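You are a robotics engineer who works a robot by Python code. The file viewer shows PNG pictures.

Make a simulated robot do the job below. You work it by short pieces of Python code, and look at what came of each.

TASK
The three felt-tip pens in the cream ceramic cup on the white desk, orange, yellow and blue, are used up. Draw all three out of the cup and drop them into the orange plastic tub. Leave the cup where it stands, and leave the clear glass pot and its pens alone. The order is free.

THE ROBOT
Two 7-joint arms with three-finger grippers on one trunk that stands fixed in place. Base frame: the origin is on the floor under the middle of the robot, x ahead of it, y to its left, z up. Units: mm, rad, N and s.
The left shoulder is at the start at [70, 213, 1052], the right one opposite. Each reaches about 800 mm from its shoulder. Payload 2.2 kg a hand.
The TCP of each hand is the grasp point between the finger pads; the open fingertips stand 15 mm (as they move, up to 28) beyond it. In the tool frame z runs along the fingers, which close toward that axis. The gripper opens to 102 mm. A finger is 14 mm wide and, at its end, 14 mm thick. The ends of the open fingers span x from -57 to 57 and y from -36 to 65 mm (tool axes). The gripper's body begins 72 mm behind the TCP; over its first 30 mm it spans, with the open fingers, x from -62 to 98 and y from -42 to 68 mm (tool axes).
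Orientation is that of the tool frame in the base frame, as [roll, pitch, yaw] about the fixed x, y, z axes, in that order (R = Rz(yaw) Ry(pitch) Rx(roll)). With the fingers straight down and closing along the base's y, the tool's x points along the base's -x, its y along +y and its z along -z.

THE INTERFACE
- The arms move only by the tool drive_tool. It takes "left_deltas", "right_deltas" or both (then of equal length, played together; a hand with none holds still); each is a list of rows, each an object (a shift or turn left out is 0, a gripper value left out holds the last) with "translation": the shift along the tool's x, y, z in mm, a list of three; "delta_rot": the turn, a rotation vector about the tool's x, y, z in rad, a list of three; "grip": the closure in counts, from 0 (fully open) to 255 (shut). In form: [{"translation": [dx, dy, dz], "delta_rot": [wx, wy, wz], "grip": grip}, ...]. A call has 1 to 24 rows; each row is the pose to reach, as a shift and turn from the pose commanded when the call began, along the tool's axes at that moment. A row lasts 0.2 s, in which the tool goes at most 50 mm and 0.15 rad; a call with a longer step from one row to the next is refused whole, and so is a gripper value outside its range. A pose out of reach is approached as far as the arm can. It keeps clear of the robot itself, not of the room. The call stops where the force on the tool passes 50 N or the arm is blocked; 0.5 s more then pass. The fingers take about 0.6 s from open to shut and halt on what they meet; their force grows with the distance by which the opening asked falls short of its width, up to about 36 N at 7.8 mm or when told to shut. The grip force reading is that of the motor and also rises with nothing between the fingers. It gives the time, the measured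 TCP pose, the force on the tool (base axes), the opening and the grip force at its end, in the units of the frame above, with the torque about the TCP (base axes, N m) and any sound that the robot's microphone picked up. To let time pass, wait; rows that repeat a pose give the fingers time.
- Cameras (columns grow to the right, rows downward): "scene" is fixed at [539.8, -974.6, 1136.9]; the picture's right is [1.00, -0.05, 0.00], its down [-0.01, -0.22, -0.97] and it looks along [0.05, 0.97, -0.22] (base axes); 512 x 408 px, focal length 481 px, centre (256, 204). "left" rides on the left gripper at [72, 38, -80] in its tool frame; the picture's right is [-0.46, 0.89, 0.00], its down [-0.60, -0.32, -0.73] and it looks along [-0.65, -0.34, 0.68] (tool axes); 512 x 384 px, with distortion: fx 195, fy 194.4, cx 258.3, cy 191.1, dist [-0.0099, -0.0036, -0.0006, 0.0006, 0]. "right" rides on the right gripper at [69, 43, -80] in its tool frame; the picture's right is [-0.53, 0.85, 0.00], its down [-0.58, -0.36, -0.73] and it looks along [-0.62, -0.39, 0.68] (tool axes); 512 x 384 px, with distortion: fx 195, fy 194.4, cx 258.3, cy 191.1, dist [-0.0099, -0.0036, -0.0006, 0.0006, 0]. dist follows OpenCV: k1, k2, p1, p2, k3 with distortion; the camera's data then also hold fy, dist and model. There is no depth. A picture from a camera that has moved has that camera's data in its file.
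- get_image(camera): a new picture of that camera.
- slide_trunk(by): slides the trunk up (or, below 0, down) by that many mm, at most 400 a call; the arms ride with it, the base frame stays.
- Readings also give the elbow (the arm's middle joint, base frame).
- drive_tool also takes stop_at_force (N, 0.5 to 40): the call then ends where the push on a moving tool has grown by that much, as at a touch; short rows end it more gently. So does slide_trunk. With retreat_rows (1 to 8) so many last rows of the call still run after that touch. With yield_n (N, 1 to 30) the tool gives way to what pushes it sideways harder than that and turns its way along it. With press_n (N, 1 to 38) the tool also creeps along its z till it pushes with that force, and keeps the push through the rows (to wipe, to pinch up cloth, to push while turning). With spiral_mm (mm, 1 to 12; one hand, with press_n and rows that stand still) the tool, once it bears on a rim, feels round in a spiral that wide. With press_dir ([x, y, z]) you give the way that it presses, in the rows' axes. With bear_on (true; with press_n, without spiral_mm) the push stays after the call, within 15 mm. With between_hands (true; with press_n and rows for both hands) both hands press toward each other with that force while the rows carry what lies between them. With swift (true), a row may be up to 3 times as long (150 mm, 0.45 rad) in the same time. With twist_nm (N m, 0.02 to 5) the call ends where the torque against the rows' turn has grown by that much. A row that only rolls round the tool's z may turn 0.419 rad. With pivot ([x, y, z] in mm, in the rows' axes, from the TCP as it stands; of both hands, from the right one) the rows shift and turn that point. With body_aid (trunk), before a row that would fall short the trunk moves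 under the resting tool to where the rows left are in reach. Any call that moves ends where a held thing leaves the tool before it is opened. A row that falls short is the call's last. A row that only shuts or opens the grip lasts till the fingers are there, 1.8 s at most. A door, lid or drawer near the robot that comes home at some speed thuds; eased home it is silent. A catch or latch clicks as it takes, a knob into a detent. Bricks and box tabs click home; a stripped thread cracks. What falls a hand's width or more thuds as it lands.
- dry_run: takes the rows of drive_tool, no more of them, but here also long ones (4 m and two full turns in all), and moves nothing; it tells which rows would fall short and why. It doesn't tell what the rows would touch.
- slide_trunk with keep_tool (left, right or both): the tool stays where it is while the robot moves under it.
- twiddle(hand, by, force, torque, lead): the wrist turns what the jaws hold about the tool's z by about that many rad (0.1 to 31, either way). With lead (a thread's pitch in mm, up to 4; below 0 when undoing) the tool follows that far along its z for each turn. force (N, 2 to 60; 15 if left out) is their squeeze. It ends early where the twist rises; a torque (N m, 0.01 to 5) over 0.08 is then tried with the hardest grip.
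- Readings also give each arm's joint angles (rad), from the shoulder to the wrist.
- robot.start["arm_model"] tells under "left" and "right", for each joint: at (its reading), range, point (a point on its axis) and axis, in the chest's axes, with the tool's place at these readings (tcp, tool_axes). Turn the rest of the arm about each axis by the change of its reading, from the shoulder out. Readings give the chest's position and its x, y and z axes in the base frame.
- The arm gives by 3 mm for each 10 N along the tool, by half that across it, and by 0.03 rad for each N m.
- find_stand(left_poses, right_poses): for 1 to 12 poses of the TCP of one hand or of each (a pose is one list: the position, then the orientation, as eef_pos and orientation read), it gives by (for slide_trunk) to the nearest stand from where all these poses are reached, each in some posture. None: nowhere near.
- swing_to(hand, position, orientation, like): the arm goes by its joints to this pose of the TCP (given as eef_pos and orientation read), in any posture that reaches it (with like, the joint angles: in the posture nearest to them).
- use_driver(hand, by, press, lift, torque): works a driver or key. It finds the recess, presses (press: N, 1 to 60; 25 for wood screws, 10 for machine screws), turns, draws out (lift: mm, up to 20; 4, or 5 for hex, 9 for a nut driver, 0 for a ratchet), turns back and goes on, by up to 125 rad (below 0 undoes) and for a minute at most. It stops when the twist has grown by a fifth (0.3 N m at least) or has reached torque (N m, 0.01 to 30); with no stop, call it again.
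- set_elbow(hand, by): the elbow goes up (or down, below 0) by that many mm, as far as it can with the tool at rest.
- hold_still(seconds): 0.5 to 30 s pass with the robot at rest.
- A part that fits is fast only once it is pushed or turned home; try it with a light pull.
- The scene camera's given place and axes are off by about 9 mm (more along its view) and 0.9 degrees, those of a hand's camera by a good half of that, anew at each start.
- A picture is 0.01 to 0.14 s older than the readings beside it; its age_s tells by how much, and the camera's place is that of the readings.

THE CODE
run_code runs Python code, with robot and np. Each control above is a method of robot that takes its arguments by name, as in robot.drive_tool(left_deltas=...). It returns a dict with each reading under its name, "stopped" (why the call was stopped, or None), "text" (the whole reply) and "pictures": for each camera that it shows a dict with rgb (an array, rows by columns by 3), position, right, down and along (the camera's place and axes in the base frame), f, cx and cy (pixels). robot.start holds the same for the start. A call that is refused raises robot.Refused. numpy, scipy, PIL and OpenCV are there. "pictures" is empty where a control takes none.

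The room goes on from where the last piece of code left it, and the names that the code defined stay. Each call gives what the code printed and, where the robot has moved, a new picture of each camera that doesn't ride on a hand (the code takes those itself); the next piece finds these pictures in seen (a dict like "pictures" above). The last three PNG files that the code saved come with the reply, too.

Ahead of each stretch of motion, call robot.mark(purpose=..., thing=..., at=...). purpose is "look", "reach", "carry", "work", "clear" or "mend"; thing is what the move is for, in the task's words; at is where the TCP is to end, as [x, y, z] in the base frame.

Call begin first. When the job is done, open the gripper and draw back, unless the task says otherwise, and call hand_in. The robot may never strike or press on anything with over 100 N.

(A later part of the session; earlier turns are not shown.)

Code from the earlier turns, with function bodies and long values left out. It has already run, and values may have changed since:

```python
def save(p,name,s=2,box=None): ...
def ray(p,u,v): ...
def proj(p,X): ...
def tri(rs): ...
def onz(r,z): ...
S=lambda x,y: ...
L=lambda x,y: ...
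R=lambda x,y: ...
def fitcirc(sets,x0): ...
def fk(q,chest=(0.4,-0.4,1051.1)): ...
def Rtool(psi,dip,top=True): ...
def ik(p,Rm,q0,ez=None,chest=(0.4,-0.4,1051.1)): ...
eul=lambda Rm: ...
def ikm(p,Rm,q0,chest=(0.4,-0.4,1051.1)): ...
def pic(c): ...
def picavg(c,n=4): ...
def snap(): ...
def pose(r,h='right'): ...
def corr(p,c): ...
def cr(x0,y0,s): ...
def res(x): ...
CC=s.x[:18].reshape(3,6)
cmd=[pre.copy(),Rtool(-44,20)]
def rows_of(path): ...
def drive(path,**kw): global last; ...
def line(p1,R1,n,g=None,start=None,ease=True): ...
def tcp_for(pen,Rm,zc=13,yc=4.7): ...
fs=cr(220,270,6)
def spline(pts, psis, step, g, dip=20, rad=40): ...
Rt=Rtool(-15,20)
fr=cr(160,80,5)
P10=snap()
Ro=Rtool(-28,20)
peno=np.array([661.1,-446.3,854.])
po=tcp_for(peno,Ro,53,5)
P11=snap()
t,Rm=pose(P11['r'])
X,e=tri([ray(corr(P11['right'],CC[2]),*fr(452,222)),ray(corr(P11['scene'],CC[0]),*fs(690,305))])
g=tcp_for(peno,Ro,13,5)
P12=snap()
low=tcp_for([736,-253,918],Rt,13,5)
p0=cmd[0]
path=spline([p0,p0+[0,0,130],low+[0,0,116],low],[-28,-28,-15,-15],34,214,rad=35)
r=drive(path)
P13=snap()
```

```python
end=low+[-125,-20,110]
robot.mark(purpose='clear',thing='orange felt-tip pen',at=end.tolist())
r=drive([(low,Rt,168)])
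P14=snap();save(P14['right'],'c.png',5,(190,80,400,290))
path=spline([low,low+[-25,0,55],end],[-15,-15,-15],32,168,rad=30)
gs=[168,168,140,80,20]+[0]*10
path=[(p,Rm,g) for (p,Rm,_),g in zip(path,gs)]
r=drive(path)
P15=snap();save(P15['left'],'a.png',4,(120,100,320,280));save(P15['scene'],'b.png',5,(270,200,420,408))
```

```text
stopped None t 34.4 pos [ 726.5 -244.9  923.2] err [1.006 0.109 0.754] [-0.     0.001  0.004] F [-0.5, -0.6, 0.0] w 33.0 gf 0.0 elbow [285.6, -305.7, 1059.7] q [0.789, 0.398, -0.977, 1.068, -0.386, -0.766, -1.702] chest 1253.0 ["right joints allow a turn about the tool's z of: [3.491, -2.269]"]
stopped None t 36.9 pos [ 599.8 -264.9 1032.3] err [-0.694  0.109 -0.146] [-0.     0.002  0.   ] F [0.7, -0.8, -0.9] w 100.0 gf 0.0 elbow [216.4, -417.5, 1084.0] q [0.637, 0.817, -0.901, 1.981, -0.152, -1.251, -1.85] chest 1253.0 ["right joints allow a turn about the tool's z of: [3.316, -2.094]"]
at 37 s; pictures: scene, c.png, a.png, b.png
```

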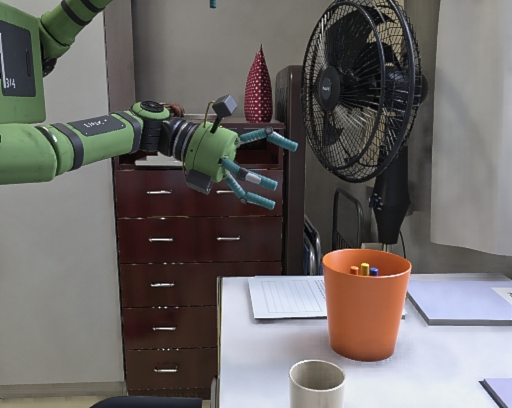

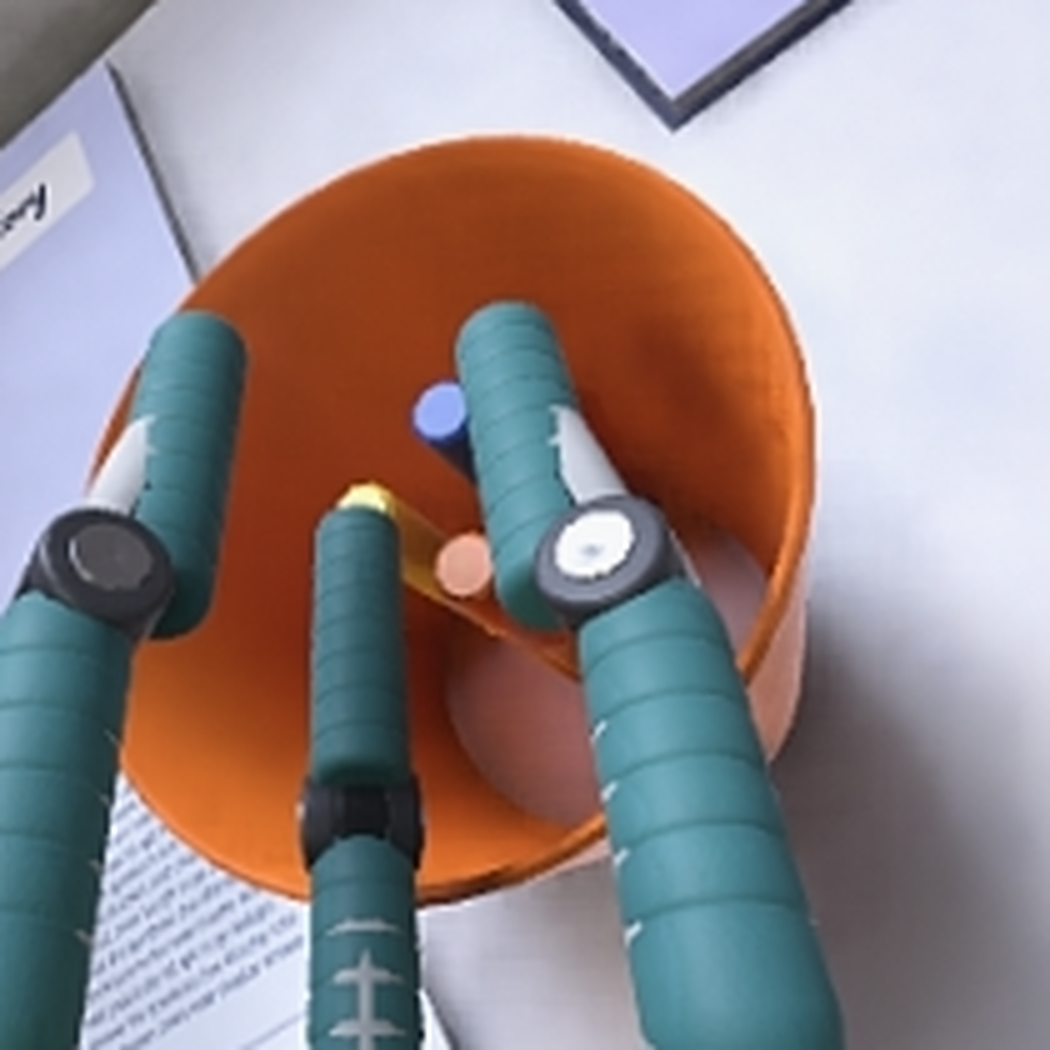

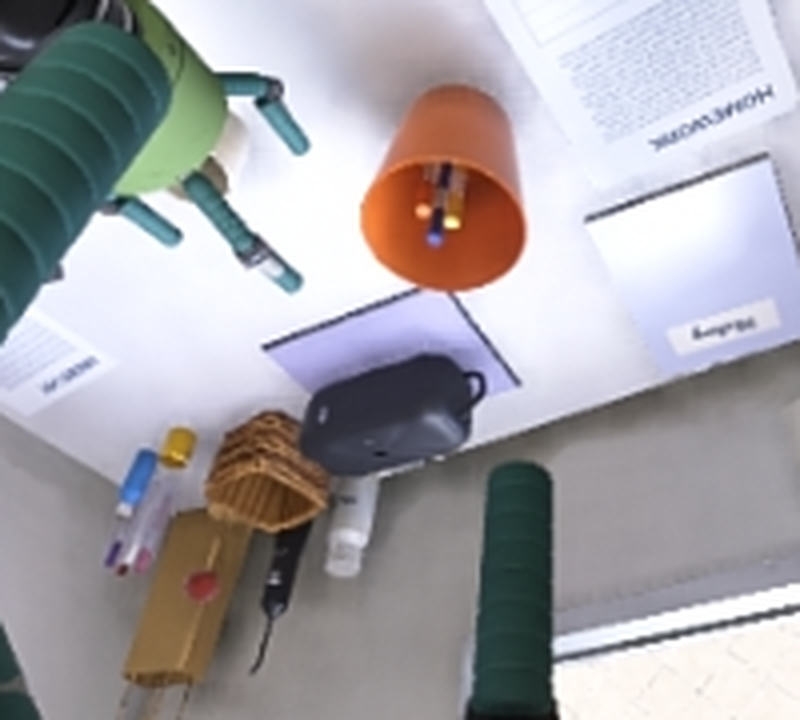

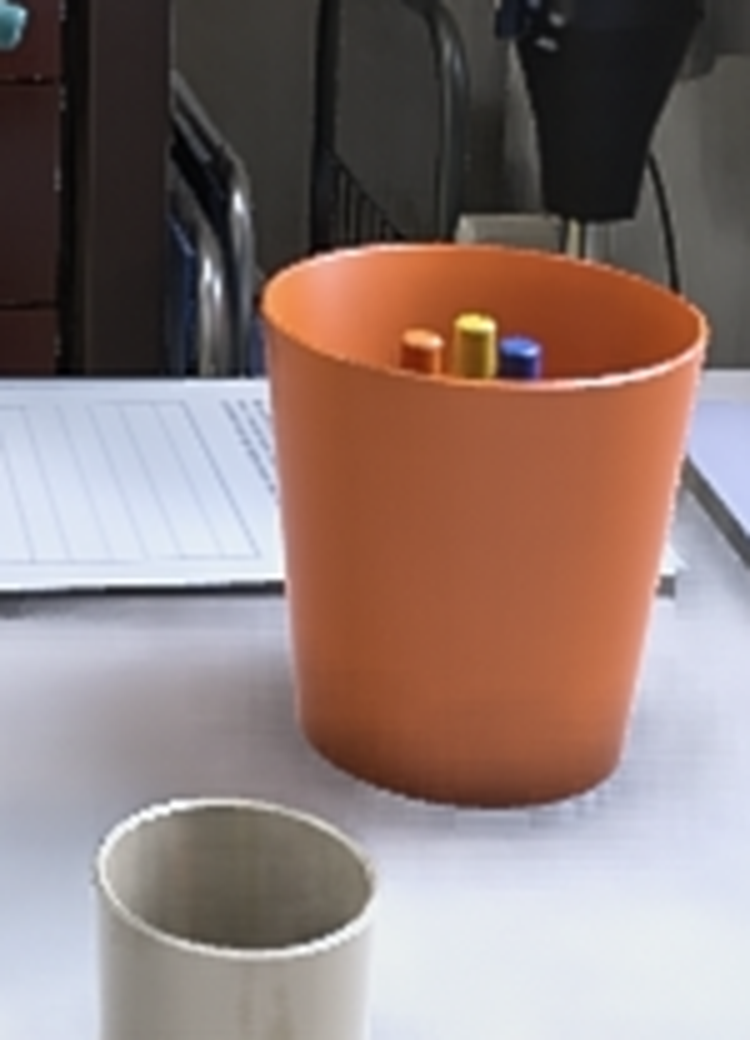

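Request:
hand_in()

```text
Handed in.
```

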